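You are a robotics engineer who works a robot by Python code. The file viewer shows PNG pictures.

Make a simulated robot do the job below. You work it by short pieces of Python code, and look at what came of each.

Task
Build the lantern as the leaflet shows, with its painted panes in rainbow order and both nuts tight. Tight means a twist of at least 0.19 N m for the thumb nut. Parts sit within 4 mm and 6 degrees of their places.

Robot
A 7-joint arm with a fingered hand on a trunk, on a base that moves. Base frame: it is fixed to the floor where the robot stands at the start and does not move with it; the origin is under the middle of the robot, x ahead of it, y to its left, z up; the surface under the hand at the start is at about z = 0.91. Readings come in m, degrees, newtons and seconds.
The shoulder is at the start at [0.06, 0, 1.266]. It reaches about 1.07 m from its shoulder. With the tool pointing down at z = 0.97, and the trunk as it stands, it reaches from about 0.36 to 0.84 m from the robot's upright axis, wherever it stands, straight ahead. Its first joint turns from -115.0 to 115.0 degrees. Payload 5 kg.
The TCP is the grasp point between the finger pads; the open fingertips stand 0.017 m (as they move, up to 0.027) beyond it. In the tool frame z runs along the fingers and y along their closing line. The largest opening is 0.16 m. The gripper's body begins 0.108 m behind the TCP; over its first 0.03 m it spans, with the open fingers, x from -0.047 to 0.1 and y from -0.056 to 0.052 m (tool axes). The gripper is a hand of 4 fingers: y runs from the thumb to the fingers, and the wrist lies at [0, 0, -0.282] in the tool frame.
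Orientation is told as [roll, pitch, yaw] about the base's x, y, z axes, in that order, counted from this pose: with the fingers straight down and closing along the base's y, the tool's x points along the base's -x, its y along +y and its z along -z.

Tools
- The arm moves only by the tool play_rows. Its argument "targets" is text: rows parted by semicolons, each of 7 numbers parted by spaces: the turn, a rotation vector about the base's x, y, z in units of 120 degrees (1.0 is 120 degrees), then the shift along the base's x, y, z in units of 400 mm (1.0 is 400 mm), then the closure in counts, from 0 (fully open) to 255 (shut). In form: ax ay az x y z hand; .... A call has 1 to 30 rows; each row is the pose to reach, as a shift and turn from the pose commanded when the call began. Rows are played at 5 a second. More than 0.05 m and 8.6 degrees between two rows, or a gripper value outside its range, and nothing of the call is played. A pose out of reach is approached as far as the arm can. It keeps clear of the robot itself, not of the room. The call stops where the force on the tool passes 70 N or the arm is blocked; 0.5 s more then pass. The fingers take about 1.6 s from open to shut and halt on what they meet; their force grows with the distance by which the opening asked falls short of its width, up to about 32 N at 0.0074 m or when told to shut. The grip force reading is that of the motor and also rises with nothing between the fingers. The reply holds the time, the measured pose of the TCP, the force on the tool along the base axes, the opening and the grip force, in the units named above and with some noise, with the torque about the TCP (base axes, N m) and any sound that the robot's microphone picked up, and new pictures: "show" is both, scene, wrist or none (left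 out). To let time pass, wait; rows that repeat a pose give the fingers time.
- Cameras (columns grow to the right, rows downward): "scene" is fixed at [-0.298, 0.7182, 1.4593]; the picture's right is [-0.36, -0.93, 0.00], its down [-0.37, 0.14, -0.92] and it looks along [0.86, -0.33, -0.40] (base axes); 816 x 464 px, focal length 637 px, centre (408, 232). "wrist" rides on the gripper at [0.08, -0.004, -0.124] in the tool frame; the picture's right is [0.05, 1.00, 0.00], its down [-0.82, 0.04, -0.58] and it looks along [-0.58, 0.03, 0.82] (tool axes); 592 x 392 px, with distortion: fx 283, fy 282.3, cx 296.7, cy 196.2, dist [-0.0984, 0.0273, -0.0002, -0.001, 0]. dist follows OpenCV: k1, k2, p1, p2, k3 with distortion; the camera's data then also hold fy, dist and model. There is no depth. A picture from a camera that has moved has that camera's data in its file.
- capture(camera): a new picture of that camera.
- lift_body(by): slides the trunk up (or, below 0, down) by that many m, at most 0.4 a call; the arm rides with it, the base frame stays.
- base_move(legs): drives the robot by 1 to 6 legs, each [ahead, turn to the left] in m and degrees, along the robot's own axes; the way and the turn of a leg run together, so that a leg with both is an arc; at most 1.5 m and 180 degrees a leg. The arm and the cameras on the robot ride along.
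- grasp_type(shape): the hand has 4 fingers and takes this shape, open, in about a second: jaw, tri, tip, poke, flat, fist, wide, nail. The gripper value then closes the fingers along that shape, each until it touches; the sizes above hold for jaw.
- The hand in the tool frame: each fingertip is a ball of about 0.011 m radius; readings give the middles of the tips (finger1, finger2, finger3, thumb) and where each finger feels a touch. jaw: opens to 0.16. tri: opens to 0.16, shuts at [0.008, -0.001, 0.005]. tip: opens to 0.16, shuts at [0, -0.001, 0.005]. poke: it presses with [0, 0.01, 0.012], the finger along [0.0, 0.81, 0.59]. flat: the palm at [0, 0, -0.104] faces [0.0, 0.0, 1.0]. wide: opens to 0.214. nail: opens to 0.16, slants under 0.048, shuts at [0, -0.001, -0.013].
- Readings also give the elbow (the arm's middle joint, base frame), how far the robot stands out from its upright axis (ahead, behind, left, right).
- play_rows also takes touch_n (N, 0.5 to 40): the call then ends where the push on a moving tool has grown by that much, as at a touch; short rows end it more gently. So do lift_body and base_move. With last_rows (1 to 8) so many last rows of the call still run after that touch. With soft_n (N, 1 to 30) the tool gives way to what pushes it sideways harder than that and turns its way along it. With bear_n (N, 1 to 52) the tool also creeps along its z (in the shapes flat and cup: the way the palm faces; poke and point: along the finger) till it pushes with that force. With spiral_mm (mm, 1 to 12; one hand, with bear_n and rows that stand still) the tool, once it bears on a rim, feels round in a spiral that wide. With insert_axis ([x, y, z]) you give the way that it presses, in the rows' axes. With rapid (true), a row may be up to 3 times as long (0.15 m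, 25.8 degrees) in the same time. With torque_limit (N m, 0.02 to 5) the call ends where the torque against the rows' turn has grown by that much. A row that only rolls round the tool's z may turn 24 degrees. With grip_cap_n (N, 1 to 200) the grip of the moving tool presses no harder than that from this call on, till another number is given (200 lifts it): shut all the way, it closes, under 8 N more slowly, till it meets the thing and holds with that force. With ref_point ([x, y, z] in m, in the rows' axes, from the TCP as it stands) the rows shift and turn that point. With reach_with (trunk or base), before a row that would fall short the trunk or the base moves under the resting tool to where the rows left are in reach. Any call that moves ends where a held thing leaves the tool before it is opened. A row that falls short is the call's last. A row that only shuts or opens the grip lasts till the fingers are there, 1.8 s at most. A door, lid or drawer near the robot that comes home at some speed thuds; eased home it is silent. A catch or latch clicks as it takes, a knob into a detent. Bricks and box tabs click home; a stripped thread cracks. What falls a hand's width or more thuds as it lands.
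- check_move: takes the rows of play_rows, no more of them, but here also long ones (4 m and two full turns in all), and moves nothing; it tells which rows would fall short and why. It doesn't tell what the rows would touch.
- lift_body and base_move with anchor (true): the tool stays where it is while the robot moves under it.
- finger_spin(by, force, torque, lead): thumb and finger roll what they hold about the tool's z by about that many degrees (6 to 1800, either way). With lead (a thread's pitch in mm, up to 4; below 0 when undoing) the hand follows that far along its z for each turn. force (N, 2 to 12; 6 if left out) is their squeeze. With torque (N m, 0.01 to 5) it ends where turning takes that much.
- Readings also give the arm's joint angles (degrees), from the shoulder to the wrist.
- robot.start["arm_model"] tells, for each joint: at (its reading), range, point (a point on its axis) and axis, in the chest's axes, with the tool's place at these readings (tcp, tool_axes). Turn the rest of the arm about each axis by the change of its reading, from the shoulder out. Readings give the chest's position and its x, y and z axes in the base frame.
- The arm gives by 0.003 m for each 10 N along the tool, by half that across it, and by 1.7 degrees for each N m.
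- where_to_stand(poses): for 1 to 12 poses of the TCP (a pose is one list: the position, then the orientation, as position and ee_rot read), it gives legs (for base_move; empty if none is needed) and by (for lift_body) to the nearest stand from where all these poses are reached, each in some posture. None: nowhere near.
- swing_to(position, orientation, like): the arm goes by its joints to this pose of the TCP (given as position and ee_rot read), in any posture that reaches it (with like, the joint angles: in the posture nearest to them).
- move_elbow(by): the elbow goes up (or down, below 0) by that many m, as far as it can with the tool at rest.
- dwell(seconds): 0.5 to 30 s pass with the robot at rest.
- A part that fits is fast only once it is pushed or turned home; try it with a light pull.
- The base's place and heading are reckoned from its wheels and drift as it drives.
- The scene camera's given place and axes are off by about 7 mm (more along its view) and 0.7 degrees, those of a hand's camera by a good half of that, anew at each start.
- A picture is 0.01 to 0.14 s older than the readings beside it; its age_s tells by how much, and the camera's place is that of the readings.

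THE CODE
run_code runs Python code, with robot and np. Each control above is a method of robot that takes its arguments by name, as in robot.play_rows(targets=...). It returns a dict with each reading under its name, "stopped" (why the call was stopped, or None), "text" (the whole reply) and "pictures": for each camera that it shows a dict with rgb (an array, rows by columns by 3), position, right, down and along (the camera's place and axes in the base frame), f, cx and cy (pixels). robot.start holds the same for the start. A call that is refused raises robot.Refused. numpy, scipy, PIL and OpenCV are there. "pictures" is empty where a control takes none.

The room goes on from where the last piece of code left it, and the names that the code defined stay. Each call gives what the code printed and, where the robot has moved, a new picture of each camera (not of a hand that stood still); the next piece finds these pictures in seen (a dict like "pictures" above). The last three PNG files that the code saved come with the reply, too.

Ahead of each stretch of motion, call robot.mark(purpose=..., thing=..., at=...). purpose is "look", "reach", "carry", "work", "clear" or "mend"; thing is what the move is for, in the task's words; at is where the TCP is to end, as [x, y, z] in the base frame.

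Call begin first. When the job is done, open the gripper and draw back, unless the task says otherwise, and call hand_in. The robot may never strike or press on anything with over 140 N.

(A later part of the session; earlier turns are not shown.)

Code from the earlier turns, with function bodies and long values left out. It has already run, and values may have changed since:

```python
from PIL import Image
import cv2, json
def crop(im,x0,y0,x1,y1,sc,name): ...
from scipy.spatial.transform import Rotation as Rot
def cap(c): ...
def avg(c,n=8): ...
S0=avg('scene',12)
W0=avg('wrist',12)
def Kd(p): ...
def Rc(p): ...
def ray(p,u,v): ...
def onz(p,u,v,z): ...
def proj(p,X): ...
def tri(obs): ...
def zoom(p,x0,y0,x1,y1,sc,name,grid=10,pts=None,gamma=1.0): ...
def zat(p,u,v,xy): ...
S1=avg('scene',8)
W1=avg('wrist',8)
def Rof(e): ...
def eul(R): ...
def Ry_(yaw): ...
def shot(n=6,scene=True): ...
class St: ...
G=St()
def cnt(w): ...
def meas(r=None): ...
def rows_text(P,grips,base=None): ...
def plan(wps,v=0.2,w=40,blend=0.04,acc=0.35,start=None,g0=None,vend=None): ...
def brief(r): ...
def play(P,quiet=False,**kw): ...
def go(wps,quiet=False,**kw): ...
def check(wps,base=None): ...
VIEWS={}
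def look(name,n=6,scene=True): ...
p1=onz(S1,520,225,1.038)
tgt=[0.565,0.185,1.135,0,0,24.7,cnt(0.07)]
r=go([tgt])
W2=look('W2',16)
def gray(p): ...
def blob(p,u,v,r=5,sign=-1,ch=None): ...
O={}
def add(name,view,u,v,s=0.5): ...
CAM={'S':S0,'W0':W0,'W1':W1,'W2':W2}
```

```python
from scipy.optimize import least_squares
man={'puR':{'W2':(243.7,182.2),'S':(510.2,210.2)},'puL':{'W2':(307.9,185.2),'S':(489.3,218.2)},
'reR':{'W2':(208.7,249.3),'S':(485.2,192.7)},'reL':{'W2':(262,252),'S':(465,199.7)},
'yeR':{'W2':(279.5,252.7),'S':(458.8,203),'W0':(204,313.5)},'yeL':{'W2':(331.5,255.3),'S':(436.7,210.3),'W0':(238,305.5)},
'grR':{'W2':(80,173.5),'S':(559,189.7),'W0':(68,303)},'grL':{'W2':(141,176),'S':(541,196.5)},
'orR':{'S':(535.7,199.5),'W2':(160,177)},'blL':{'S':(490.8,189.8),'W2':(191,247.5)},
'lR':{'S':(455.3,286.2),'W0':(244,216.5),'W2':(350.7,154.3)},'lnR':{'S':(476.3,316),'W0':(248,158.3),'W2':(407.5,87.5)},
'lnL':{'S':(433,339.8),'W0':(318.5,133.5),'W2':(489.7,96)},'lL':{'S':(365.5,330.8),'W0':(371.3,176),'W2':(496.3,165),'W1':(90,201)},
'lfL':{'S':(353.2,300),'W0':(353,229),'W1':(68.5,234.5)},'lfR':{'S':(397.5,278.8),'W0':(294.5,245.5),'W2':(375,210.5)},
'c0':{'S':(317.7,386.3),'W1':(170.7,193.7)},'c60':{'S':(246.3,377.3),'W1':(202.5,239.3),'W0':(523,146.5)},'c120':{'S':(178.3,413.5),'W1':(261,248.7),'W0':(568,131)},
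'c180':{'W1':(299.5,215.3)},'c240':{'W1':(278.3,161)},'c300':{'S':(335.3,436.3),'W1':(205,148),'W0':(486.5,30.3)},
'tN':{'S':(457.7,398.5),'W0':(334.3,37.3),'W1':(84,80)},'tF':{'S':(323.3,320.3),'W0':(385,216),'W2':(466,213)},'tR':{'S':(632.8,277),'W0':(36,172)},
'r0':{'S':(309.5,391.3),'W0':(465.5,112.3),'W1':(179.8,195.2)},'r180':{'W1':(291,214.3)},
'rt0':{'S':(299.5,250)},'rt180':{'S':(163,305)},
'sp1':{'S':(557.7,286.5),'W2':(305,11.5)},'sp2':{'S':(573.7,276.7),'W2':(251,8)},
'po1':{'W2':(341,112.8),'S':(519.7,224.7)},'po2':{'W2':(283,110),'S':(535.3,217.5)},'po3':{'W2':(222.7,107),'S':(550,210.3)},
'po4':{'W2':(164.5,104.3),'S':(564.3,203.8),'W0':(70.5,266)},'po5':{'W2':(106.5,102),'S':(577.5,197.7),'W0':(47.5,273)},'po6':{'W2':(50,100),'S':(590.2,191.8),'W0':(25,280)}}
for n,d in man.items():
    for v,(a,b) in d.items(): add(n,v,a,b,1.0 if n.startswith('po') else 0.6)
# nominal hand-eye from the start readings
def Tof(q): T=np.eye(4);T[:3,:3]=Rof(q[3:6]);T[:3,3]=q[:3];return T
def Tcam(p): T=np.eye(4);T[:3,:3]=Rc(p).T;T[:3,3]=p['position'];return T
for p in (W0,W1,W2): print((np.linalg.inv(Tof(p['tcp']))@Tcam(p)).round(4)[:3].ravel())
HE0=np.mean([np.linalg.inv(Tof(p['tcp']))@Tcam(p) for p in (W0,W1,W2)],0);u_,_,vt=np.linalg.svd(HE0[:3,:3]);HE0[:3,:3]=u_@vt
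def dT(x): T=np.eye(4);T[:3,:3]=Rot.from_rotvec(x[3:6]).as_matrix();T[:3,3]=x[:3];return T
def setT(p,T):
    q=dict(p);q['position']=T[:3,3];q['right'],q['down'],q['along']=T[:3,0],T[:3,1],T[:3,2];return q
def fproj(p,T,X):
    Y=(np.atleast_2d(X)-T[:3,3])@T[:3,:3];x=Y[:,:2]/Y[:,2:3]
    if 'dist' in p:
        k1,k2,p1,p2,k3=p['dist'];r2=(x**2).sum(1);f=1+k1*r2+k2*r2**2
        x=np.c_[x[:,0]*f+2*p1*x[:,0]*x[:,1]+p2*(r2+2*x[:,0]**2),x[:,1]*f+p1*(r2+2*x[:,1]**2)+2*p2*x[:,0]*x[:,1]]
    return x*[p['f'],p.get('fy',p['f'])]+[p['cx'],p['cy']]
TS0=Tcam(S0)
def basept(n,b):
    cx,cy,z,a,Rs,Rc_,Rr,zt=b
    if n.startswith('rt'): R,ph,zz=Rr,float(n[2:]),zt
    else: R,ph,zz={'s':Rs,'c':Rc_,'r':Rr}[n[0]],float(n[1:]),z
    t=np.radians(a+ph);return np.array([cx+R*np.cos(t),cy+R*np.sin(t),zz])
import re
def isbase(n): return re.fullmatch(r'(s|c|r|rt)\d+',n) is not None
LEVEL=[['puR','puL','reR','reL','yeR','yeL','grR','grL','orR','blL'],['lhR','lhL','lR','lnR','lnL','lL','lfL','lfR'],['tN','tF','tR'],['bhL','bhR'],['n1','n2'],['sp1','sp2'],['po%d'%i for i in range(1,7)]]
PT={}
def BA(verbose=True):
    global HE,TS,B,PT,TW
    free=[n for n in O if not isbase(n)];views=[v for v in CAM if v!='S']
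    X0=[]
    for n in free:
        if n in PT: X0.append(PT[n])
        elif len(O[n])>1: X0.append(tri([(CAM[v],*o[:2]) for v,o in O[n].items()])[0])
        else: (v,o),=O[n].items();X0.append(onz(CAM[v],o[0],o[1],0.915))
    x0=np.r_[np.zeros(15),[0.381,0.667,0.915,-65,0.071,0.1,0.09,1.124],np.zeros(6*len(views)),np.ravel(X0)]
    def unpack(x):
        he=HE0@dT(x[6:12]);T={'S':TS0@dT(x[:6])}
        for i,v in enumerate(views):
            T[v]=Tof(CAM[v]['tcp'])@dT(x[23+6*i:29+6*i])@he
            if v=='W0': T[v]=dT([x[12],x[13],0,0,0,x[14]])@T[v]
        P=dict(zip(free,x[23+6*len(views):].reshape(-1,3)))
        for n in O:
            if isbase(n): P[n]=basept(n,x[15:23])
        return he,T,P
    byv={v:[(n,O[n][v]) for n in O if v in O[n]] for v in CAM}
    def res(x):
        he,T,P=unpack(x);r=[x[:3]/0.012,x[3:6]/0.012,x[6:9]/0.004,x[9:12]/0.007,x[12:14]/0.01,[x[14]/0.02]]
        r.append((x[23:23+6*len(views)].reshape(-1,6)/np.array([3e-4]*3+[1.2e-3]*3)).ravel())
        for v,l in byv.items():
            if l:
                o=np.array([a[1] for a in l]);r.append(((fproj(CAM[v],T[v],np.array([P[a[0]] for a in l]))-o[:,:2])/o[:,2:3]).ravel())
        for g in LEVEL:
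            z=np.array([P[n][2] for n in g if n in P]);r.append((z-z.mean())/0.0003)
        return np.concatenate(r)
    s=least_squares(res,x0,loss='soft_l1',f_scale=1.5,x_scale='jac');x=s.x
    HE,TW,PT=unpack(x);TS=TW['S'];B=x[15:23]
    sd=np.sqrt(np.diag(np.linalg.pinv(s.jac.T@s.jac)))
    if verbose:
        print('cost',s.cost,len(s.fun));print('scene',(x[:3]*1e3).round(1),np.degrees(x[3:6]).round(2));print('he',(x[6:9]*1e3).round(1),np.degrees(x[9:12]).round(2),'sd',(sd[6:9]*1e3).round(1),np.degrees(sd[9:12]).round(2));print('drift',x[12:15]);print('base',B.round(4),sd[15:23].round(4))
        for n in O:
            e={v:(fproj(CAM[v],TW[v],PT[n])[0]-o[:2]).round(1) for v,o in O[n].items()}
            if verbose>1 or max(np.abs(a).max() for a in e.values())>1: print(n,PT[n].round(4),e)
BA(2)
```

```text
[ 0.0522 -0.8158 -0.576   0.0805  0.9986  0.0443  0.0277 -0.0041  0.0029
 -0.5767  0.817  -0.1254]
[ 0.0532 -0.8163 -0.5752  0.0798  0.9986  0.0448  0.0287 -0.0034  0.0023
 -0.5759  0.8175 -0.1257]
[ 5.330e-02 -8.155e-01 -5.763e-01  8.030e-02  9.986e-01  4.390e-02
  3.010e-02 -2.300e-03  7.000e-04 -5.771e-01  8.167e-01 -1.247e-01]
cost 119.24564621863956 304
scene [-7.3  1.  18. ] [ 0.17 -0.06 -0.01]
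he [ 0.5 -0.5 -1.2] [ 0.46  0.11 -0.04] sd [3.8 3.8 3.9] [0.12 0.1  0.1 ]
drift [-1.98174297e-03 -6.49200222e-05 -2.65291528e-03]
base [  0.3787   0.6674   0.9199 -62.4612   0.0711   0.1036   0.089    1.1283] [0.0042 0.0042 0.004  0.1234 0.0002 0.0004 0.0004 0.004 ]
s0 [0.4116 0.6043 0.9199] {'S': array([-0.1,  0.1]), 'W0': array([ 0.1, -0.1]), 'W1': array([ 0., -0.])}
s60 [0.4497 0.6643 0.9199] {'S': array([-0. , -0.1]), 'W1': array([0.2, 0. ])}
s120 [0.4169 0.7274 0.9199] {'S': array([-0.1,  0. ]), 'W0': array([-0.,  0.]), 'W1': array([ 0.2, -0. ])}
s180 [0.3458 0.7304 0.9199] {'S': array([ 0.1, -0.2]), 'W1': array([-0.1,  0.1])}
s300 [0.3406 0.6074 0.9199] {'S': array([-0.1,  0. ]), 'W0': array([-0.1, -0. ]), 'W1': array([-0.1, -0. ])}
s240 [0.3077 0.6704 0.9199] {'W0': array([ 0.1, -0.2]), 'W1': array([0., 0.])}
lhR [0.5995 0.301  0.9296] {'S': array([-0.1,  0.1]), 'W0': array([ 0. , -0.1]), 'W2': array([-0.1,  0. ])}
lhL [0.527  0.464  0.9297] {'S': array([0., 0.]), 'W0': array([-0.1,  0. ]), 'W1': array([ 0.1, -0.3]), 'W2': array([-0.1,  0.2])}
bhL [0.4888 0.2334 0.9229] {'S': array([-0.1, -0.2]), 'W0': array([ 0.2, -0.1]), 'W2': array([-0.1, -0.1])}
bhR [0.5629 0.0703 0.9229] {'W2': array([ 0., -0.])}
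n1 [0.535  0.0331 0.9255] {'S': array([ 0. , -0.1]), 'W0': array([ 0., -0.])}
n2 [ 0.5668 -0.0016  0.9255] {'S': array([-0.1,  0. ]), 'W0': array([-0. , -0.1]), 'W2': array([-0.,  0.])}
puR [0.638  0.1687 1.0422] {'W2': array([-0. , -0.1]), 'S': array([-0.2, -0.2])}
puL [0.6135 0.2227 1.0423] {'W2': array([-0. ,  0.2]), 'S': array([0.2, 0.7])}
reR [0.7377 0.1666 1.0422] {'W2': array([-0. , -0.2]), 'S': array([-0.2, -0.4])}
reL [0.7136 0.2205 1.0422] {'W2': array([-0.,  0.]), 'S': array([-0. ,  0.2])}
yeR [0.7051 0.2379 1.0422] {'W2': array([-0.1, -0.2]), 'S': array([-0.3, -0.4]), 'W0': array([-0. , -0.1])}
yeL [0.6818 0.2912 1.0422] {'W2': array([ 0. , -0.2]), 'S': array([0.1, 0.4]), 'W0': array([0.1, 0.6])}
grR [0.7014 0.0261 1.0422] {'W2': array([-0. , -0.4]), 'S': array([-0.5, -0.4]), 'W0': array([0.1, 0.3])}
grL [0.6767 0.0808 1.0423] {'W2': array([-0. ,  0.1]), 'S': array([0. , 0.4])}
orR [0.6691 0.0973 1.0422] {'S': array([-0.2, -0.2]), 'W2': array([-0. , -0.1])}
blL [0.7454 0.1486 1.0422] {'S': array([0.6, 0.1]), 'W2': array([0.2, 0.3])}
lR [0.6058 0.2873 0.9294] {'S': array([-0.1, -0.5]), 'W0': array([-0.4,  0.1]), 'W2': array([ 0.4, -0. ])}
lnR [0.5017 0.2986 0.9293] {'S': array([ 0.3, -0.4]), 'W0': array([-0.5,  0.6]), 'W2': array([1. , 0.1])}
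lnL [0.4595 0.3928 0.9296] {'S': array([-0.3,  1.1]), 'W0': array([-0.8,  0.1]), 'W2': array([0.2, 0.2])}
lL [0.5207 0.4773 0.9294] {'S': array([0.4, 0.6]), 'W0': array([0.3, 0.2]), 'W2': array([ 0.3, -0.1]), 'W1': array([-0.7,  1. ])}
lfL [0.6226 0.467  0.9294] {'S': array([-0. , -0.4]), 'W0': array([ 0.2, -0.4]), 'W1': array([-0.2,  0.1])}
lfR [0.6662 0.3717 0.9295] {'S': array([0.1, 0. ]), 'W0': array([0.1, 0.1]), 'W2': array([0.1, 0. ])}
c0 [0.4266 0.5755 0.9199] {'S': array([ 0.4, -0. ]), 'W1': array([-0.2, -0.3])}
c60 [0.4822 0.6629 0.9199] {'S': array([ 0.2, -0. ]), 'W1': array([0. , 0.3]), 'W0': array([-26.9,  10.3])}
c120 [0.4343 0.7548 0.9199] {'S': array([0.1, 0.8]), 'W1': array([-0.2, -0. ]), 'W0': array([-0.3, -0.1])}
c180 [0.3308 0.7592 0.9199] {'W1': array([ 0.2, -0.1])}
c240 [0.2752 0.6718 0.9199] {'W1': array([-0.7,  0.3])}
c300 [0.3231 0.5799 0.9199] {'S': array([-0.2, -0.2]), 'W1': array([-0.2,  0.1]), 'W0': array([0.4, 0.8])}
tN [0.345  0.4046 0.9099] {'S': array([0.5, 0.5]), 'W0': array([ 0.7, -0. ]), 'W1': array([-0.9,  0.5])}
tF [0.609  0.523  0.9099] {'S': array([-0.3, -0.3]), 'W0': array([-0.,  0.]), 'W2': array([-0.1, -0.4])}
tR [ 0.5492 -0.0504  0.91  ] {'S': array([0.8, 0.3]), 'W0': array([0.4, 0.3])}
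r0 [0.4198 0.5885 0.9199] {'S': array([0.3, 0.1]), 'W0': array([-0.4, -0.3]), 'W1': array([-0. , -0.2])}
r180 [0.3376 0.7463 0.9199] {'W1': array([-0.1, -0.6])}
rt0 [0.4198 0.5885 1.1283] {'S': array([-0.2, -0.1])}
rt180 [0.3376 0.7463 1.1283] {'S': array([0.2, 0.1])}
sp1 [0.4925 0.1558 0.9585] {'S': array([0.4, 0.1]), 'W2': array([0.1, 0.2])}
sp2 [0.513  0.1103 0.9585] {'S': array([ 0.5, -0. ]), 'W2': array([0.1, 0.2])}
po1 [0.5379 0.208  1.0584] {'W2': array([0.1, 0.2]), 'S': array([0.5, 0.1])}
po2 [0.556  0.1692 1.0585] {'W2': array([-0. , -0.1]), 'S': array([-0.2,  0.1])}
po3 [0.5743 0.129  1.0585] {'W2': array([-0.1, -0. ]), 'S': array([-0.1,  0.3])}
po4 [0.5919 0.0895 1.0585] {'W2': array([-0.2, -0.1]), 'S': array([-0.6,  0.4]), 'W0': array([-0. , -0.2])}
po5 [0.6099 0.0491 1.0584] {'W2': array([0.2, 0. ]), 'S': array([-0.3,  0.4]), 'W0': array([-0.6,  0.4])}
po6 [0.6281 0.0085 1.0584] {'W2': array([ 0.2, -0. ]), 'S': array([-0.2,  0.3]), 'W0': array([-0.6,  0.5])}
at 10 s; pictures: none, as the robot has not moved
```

```python
del O['c60']['W0']
def wc(p): return setT(p,Tof(p['tcp'])@HE)
def sc(p): return setT(p,TS)
def ortho(p,c,z,half,res,ang,name=None,gamma=0.7,ticks=0.005):
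    """top view on plane z; picture right = ang direction, up = ang+90"""
    hx,hy=(half,half) if np.isscalar(half) else half
    a=np.radians(ang);ex=np.array([np.cos(a),np.sin(a),0]);ey=np.array([-np.sin(a),np.cos(a),0])
    xs=np.arange(-hx,hx,res);ys=np.arange(hy,-hy,-res);XX,YY=np.meshgrid(xs,ys)
    X=np.array([c[0],c[1],z])+XX[...,None]*ex+YY[...,None]*ey
    uv=fproj(p,Tcam(p),X.reshape(-1,3)).reshape(XX.shape+(2,)).astype(np.float32)
    im=cv2.remap(p['rgb'],uv[...,0],uv[...,1],cv2.INTER_CUBIC);im=np.ascontiguousarray((255*(im/255.)**gamma).astype(np.uint8))
    if ticks:
        for t in np.arange(-np.floor(hx/ticks),np.floor(hx/ticks)+1)*ticks:
            for s_ in np.arange(-np.floor(hy/ticks),np.floor(hy/ticks)+1)*ticks:
                cv2.circle(im,(int(round((t+hx)/res)),int(round((hy-s_)/res))),3 if abs(t)+abs(s_)<1e-9 else 1,(0,255,0) if abs(t)+abs(s_)>1e-9 else (255,0,0),-1)
    if name: Image.fromarray(im).save(name)
    return im
ims=[ortho(wc(W2),PT['po%d'%i],1.0585,0.016,0.00008,-65.67,gamma=0.55) for i in range(1,7)]
Image.fromarray(np.vstack([np.hstack(ims[:3]),np.hstack(ims[3:])])).save('a.png')
ortho(wc(W2),(0.73,0.06),0.922,0.09,0.0002,-65.67,'b.png',ticks=0.01)
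ortho(setT(W0,TW['W0']),B[:2],B[2],0.11,0.0002,B[3],'c.png',ticks=0.01)
Pt=setT(W2,HE)
def onx(u,v,x):
    r=ray(Pt,u,v);o=HE[:3,3];return (o+r*(x-o[0])/r[0]).round(4)
for n,u,v,x in [('f1 DIP open',492.5,139,.043),('f1 PIP open',520,181,.044),('th DIP open',126.5,173.7,.013),('th PIP open',121,222,.014),('th DIP 70',189.5,176.5,.013),('th PIP 70',117,224,.014),('f2 DIP 70',419,187,.013),('f2 PIP 70',466,238,.014),('f1 DIP idle',538.5,151.5,.043),('f1 PIP idle',536.5,186.5,.044)]:
    print(n,onx(u,v,x))
print(fproj(W2,HE,W2['tips']))
```

```text
f1 DIP open [ 0.043   0.0779 -0.024 ]
f1 PIP open [ 0.044   0.0648 -0.059 ]
th DIP open [ 0.013  -0.0787 -0.0152]
th PIP open [ 0.014  -0.0628 -0.0502]
th DIP 70 [ 0.013  -0.0486 -0.0153]
th PIP 70 [ 0.014  -0.0637 -0.0514]
f2 DIP 70 [ 0.013  0.059 -0.015]
f2 PIP 70 [ 0.014   0.0641 -0.0512]
f1 DIP idle [ 0.043   0.0917 -0.0333]
f1 PIP idle [ 0.044   0.0683 -0.0617]
[[539.48684816 158.78873895]
 [376.0059324  185.40435516]
 [502.0624124  254.50966408]
 [205.28097917 179.75812566]]
at 10 s; pictures: a.png, b.png, c.png
```

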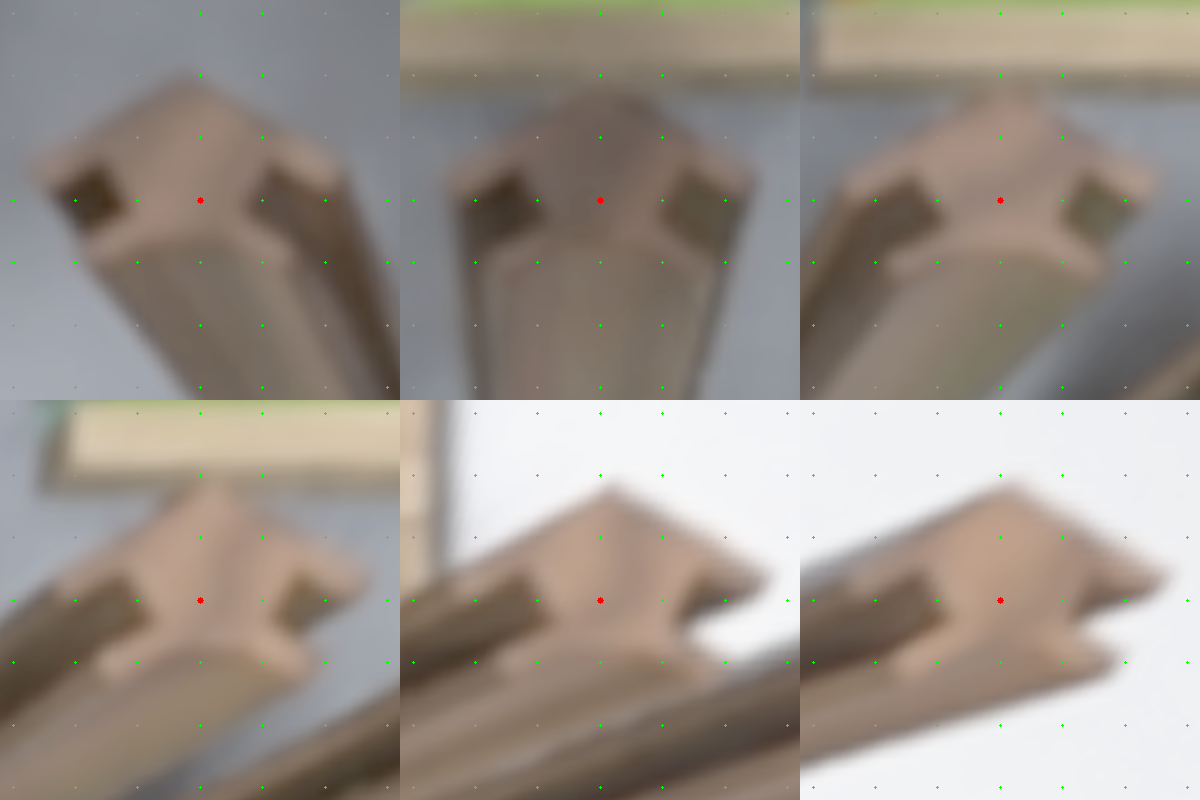

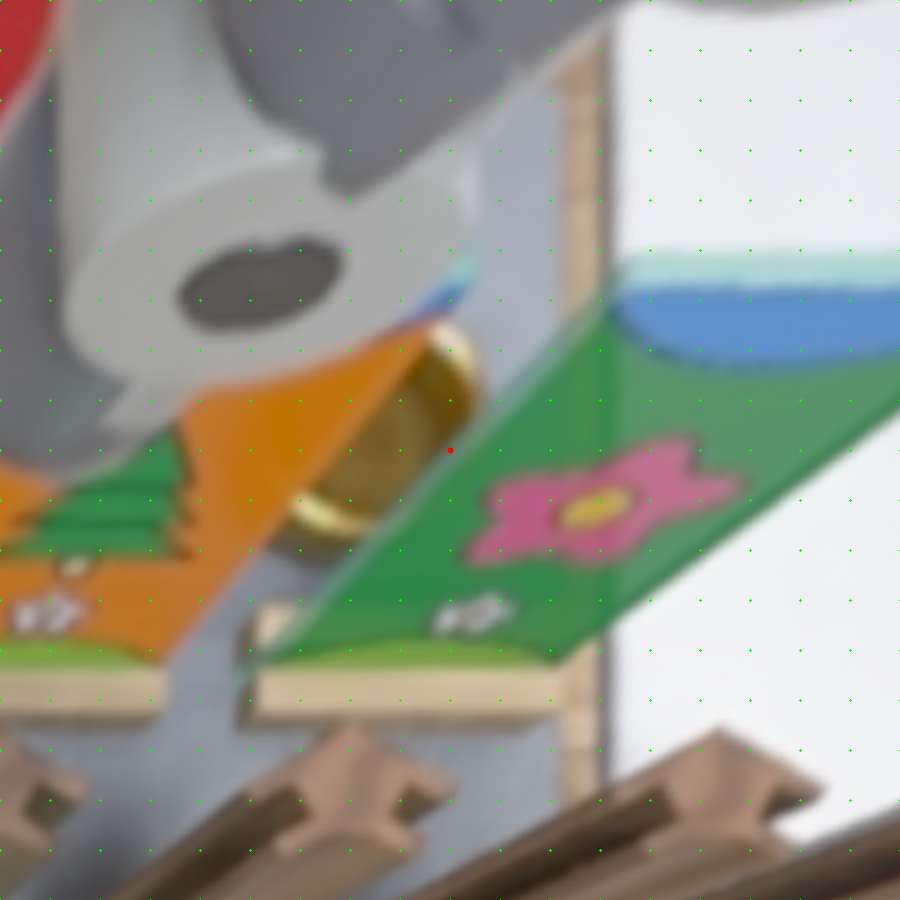

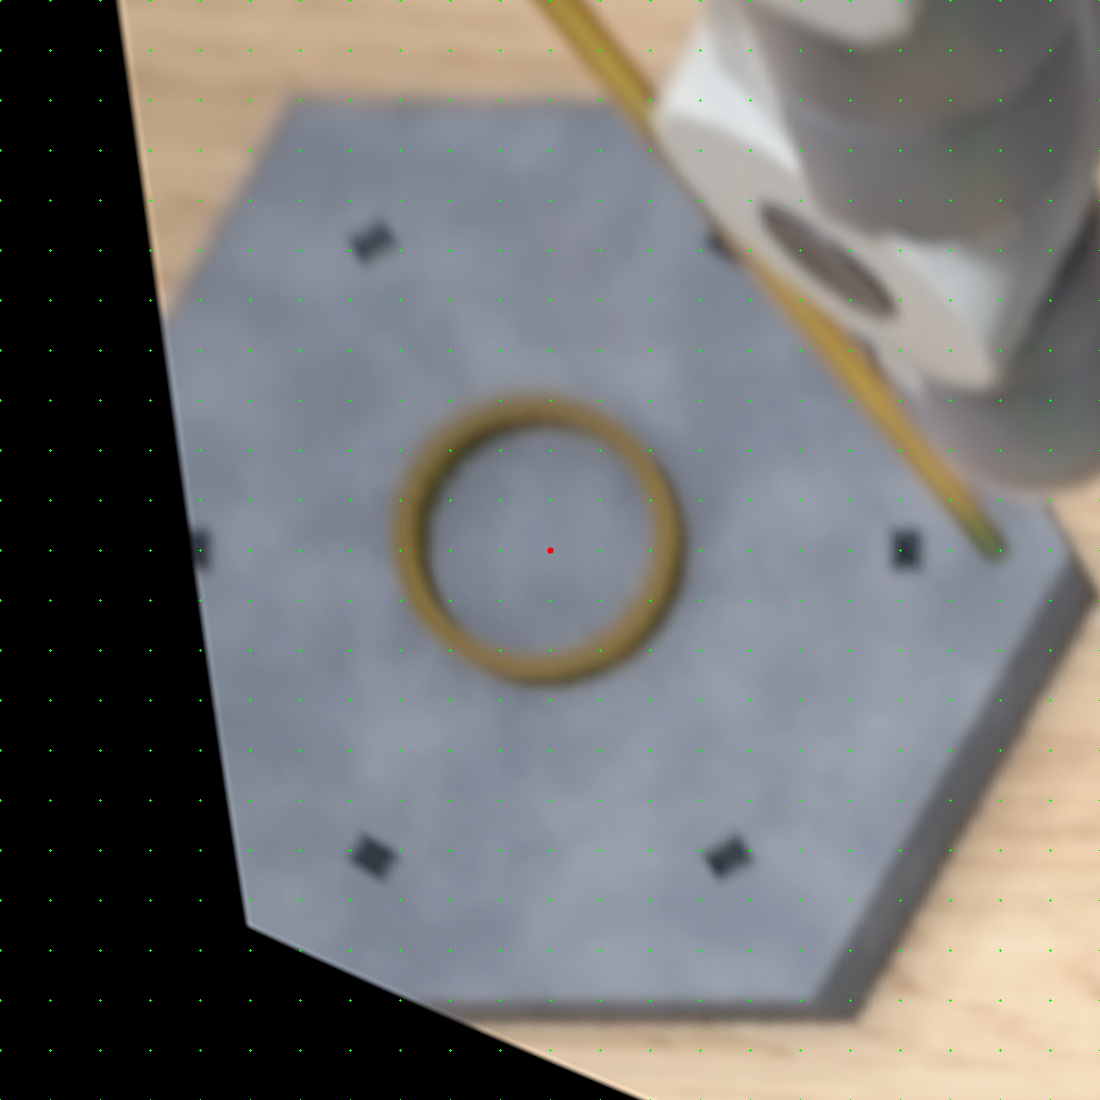

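```python
AT=-65.67
eU=np.array([np.cos(np.radians(AT)),np.sin(np.radians(AT)),0]);eV=np.array([-eU[1],eU[0],0]);eZ=np.array([0,0,1.])
OFF=(meas()-G.cmd)[:3].copy()
def pose(p,yaw,w=None,roll=0,pitch=0):
    q=list(np.array(p,float)-OFF)+[roll,pitch,yaw]
    return q if w is None else q+[cnt(w)]
g2=PT['po2']+0.0041*eV; 
robot.mark(purpose='reach',thing='post',at=[g2[0],g2[1],1.052])
t=pose([g2[0],g2[1],1.095],AT,0.046)
r=go([t])
W3=look('W3')
zoom(W3,100,20,500,392,4,'a.png',20,gamma=0.7)
```

```text
time 13.8 | position [0.5583, 0.1703, 1.0937] | ee_rot [0.2, -0.1, -65.4] | force [-0.4, 0.2, 0.6] | torque [-0.03, -0.03, -0.02] | grip_width 0.0461 | finger_force 0.3 | stop None
    fingertips: [[0.0304, 0.1216, -0.0126], [0.0005, 0.0331, 0.0058], [-0.0299, 0.1175, -0.0097], [0.0002, -0.0361, 0.0042]]
    joint angles: [4.6, 17.3, -29.7, 120.4, -1.9, 52.5, -43.7]
    joints allow a turn about the tool's z of: [320.0, -140.0]
    meas-cmd [ 0.18 -1.06  0.8   0.2  -0.1   0.27]
at 14 s; pictures: scene, wrist, a.png
```

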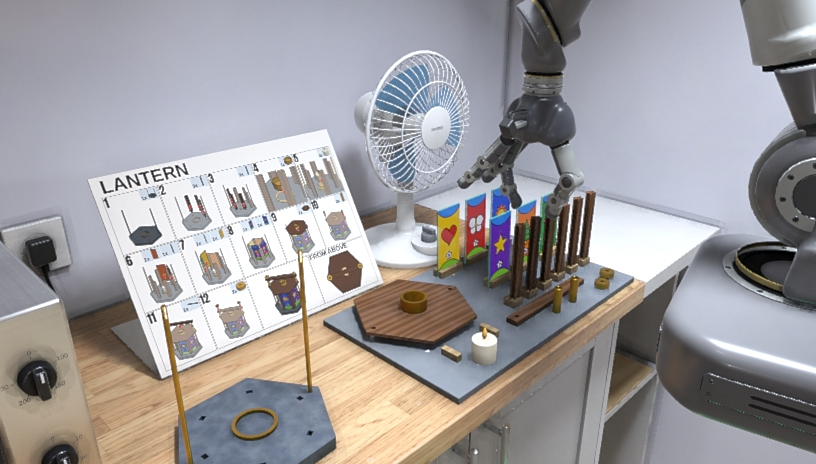

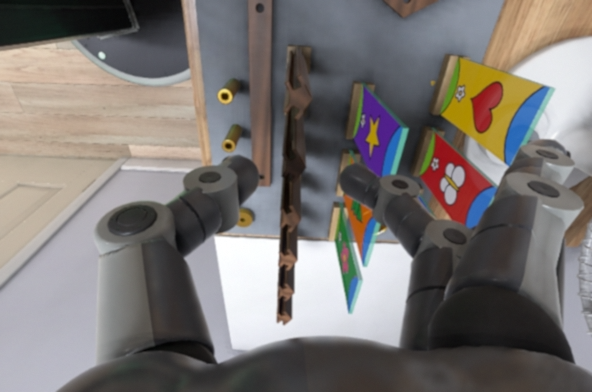

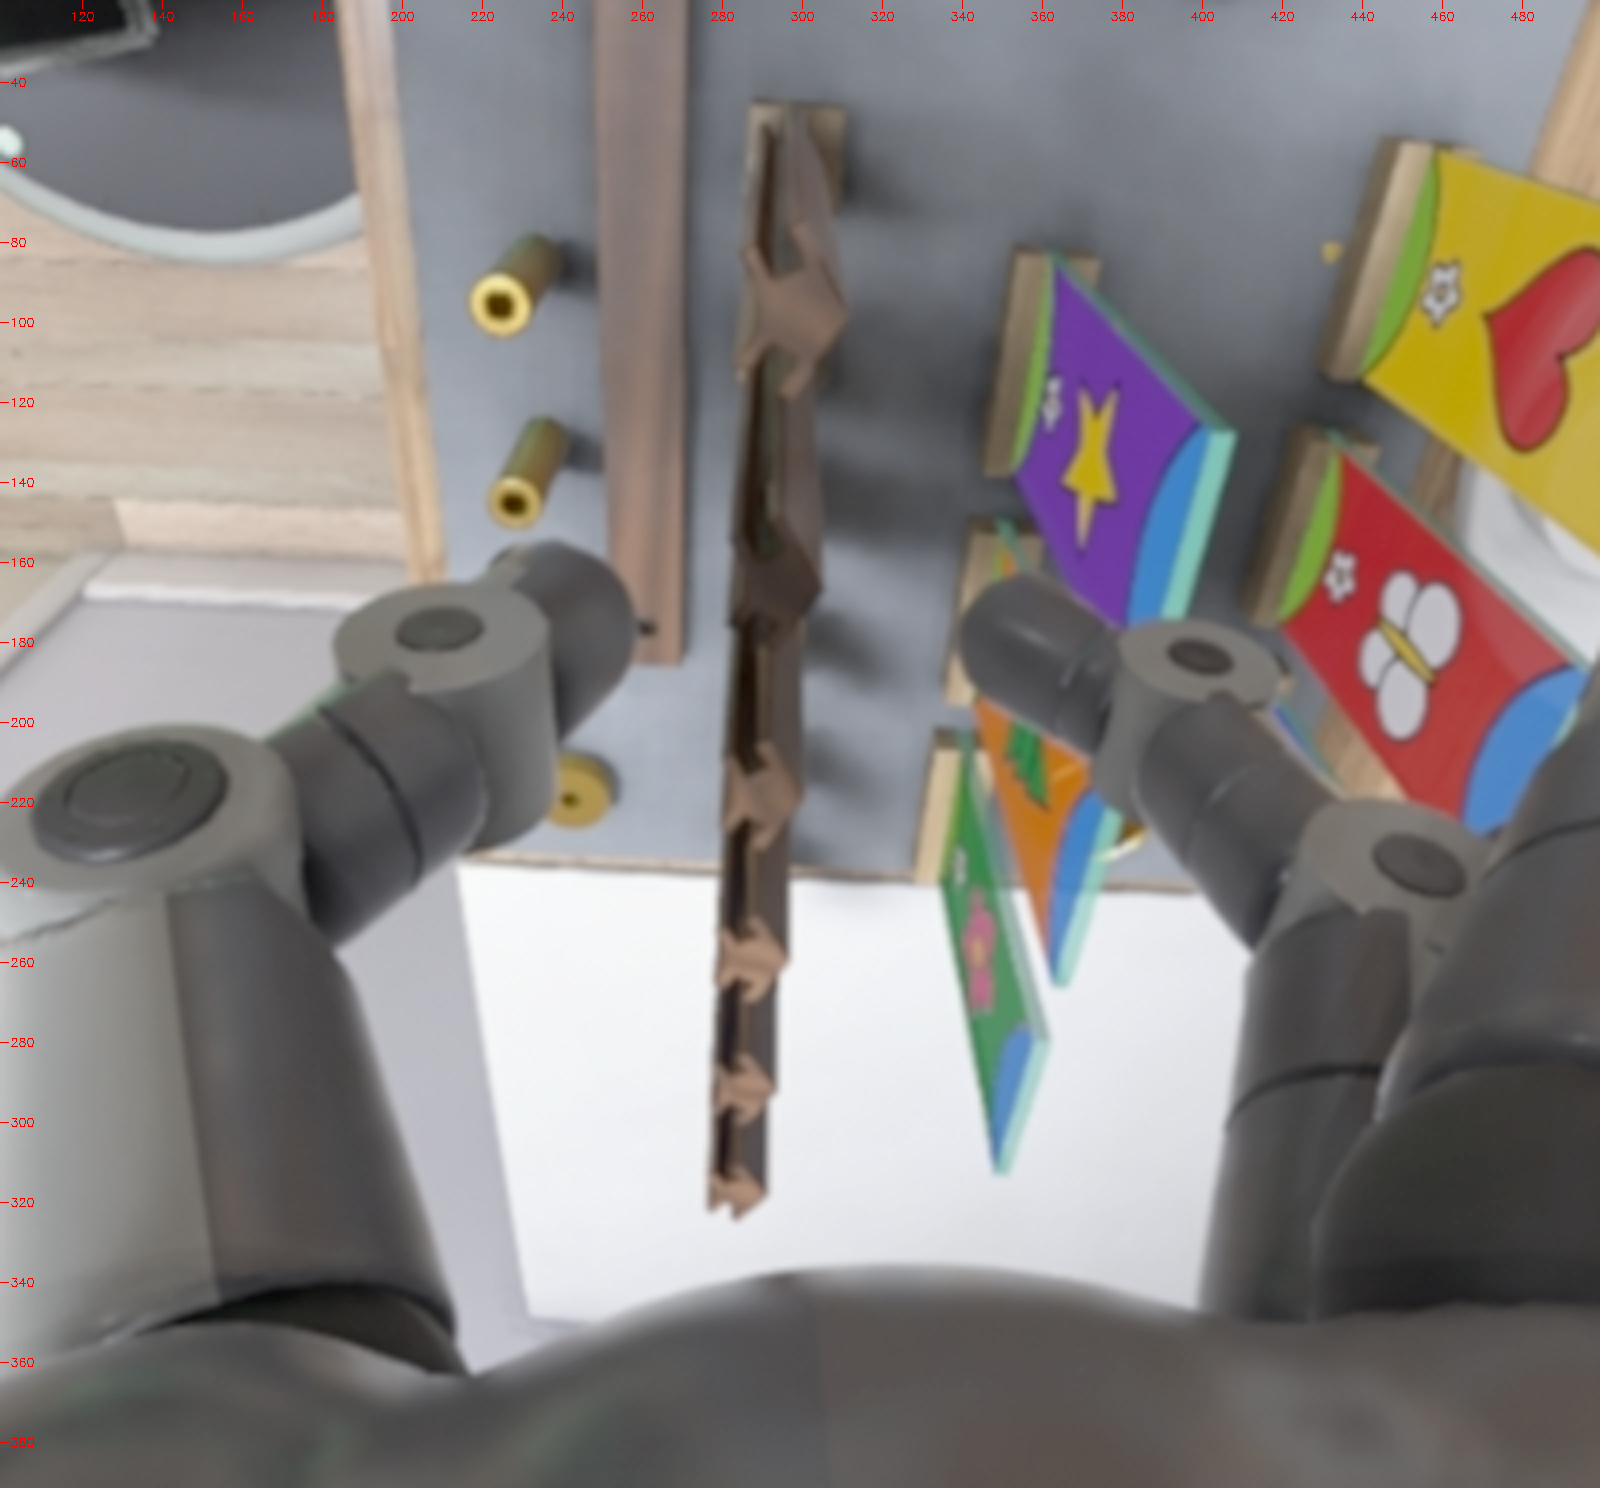

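```python
W3=look('W3',14);CAM['W3']=W3
def predict(v,names=None):
    p=CAM[v];T=Tof(p['tcp'])@HE;out={}
    for n in (names or PT):
        Y=(PT[n]-T[:3,3])@T[:3,:3]
        if Y[2]>0.02 and abs(Y[0]/Y[2])<1.3 and abs(Y[1]/Y[2])<0.9:
            uv=fproj(p,T,PT[n])[0]
            if 0<uv[0]<592 and 0<uv[1]<392: out[n]=uv.round(1)
    return out
pr=predict('W3');print(pr)
zoom(W3,200,0,420,190,7,'a.png',10,pts=list(pr.values()),gamma=0.6)
zoom(W3,230,190,400,330,9,'b.png',10,pts=list(pr.values()),gamma=0.7)
zoom(W3,380,0,580,200,7,'c.png',10,pts=list(pr.values()),gamma=0.7)
```

```text
{'bhR': array([260., 173.]), 'n1': array([227.4, 188. ]), 'n2': array([241.1, 216.4]), 'puR': array([385.8, 192.4]), 'puL': array([406.4, 117.6]), 'reR': array([471.2, 237.1]), 'reL': array([502., 181.]), 'yeR': array([512.9, 158.8]), 'yeL': array([556.2,  77.2]), 'grR': array([349.7, 310.2]), 'grL': array([360.5, 274.7]), 'orR': array([364.3, 261.9]), 'blL': array([462.2, 252.6]), 'lR': array([402.9,  10. ]), 'tR': array([219.4, 228.4]), 'sp1': array([222.6,  89.3]), 'sp2': array([226.5, 140.2]), 'po1': array([292.8,  87.4]), 'po2': array([290.1, 156.6]), 'po3': array([287.5, 211.5]), 'po4': array([285.1, 253.4]), 'po5': array([283.2, 287.1]), 'po6': array([281.6, 314.5])}
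at 14 s; pictures: a.png, b.png, c.png
```

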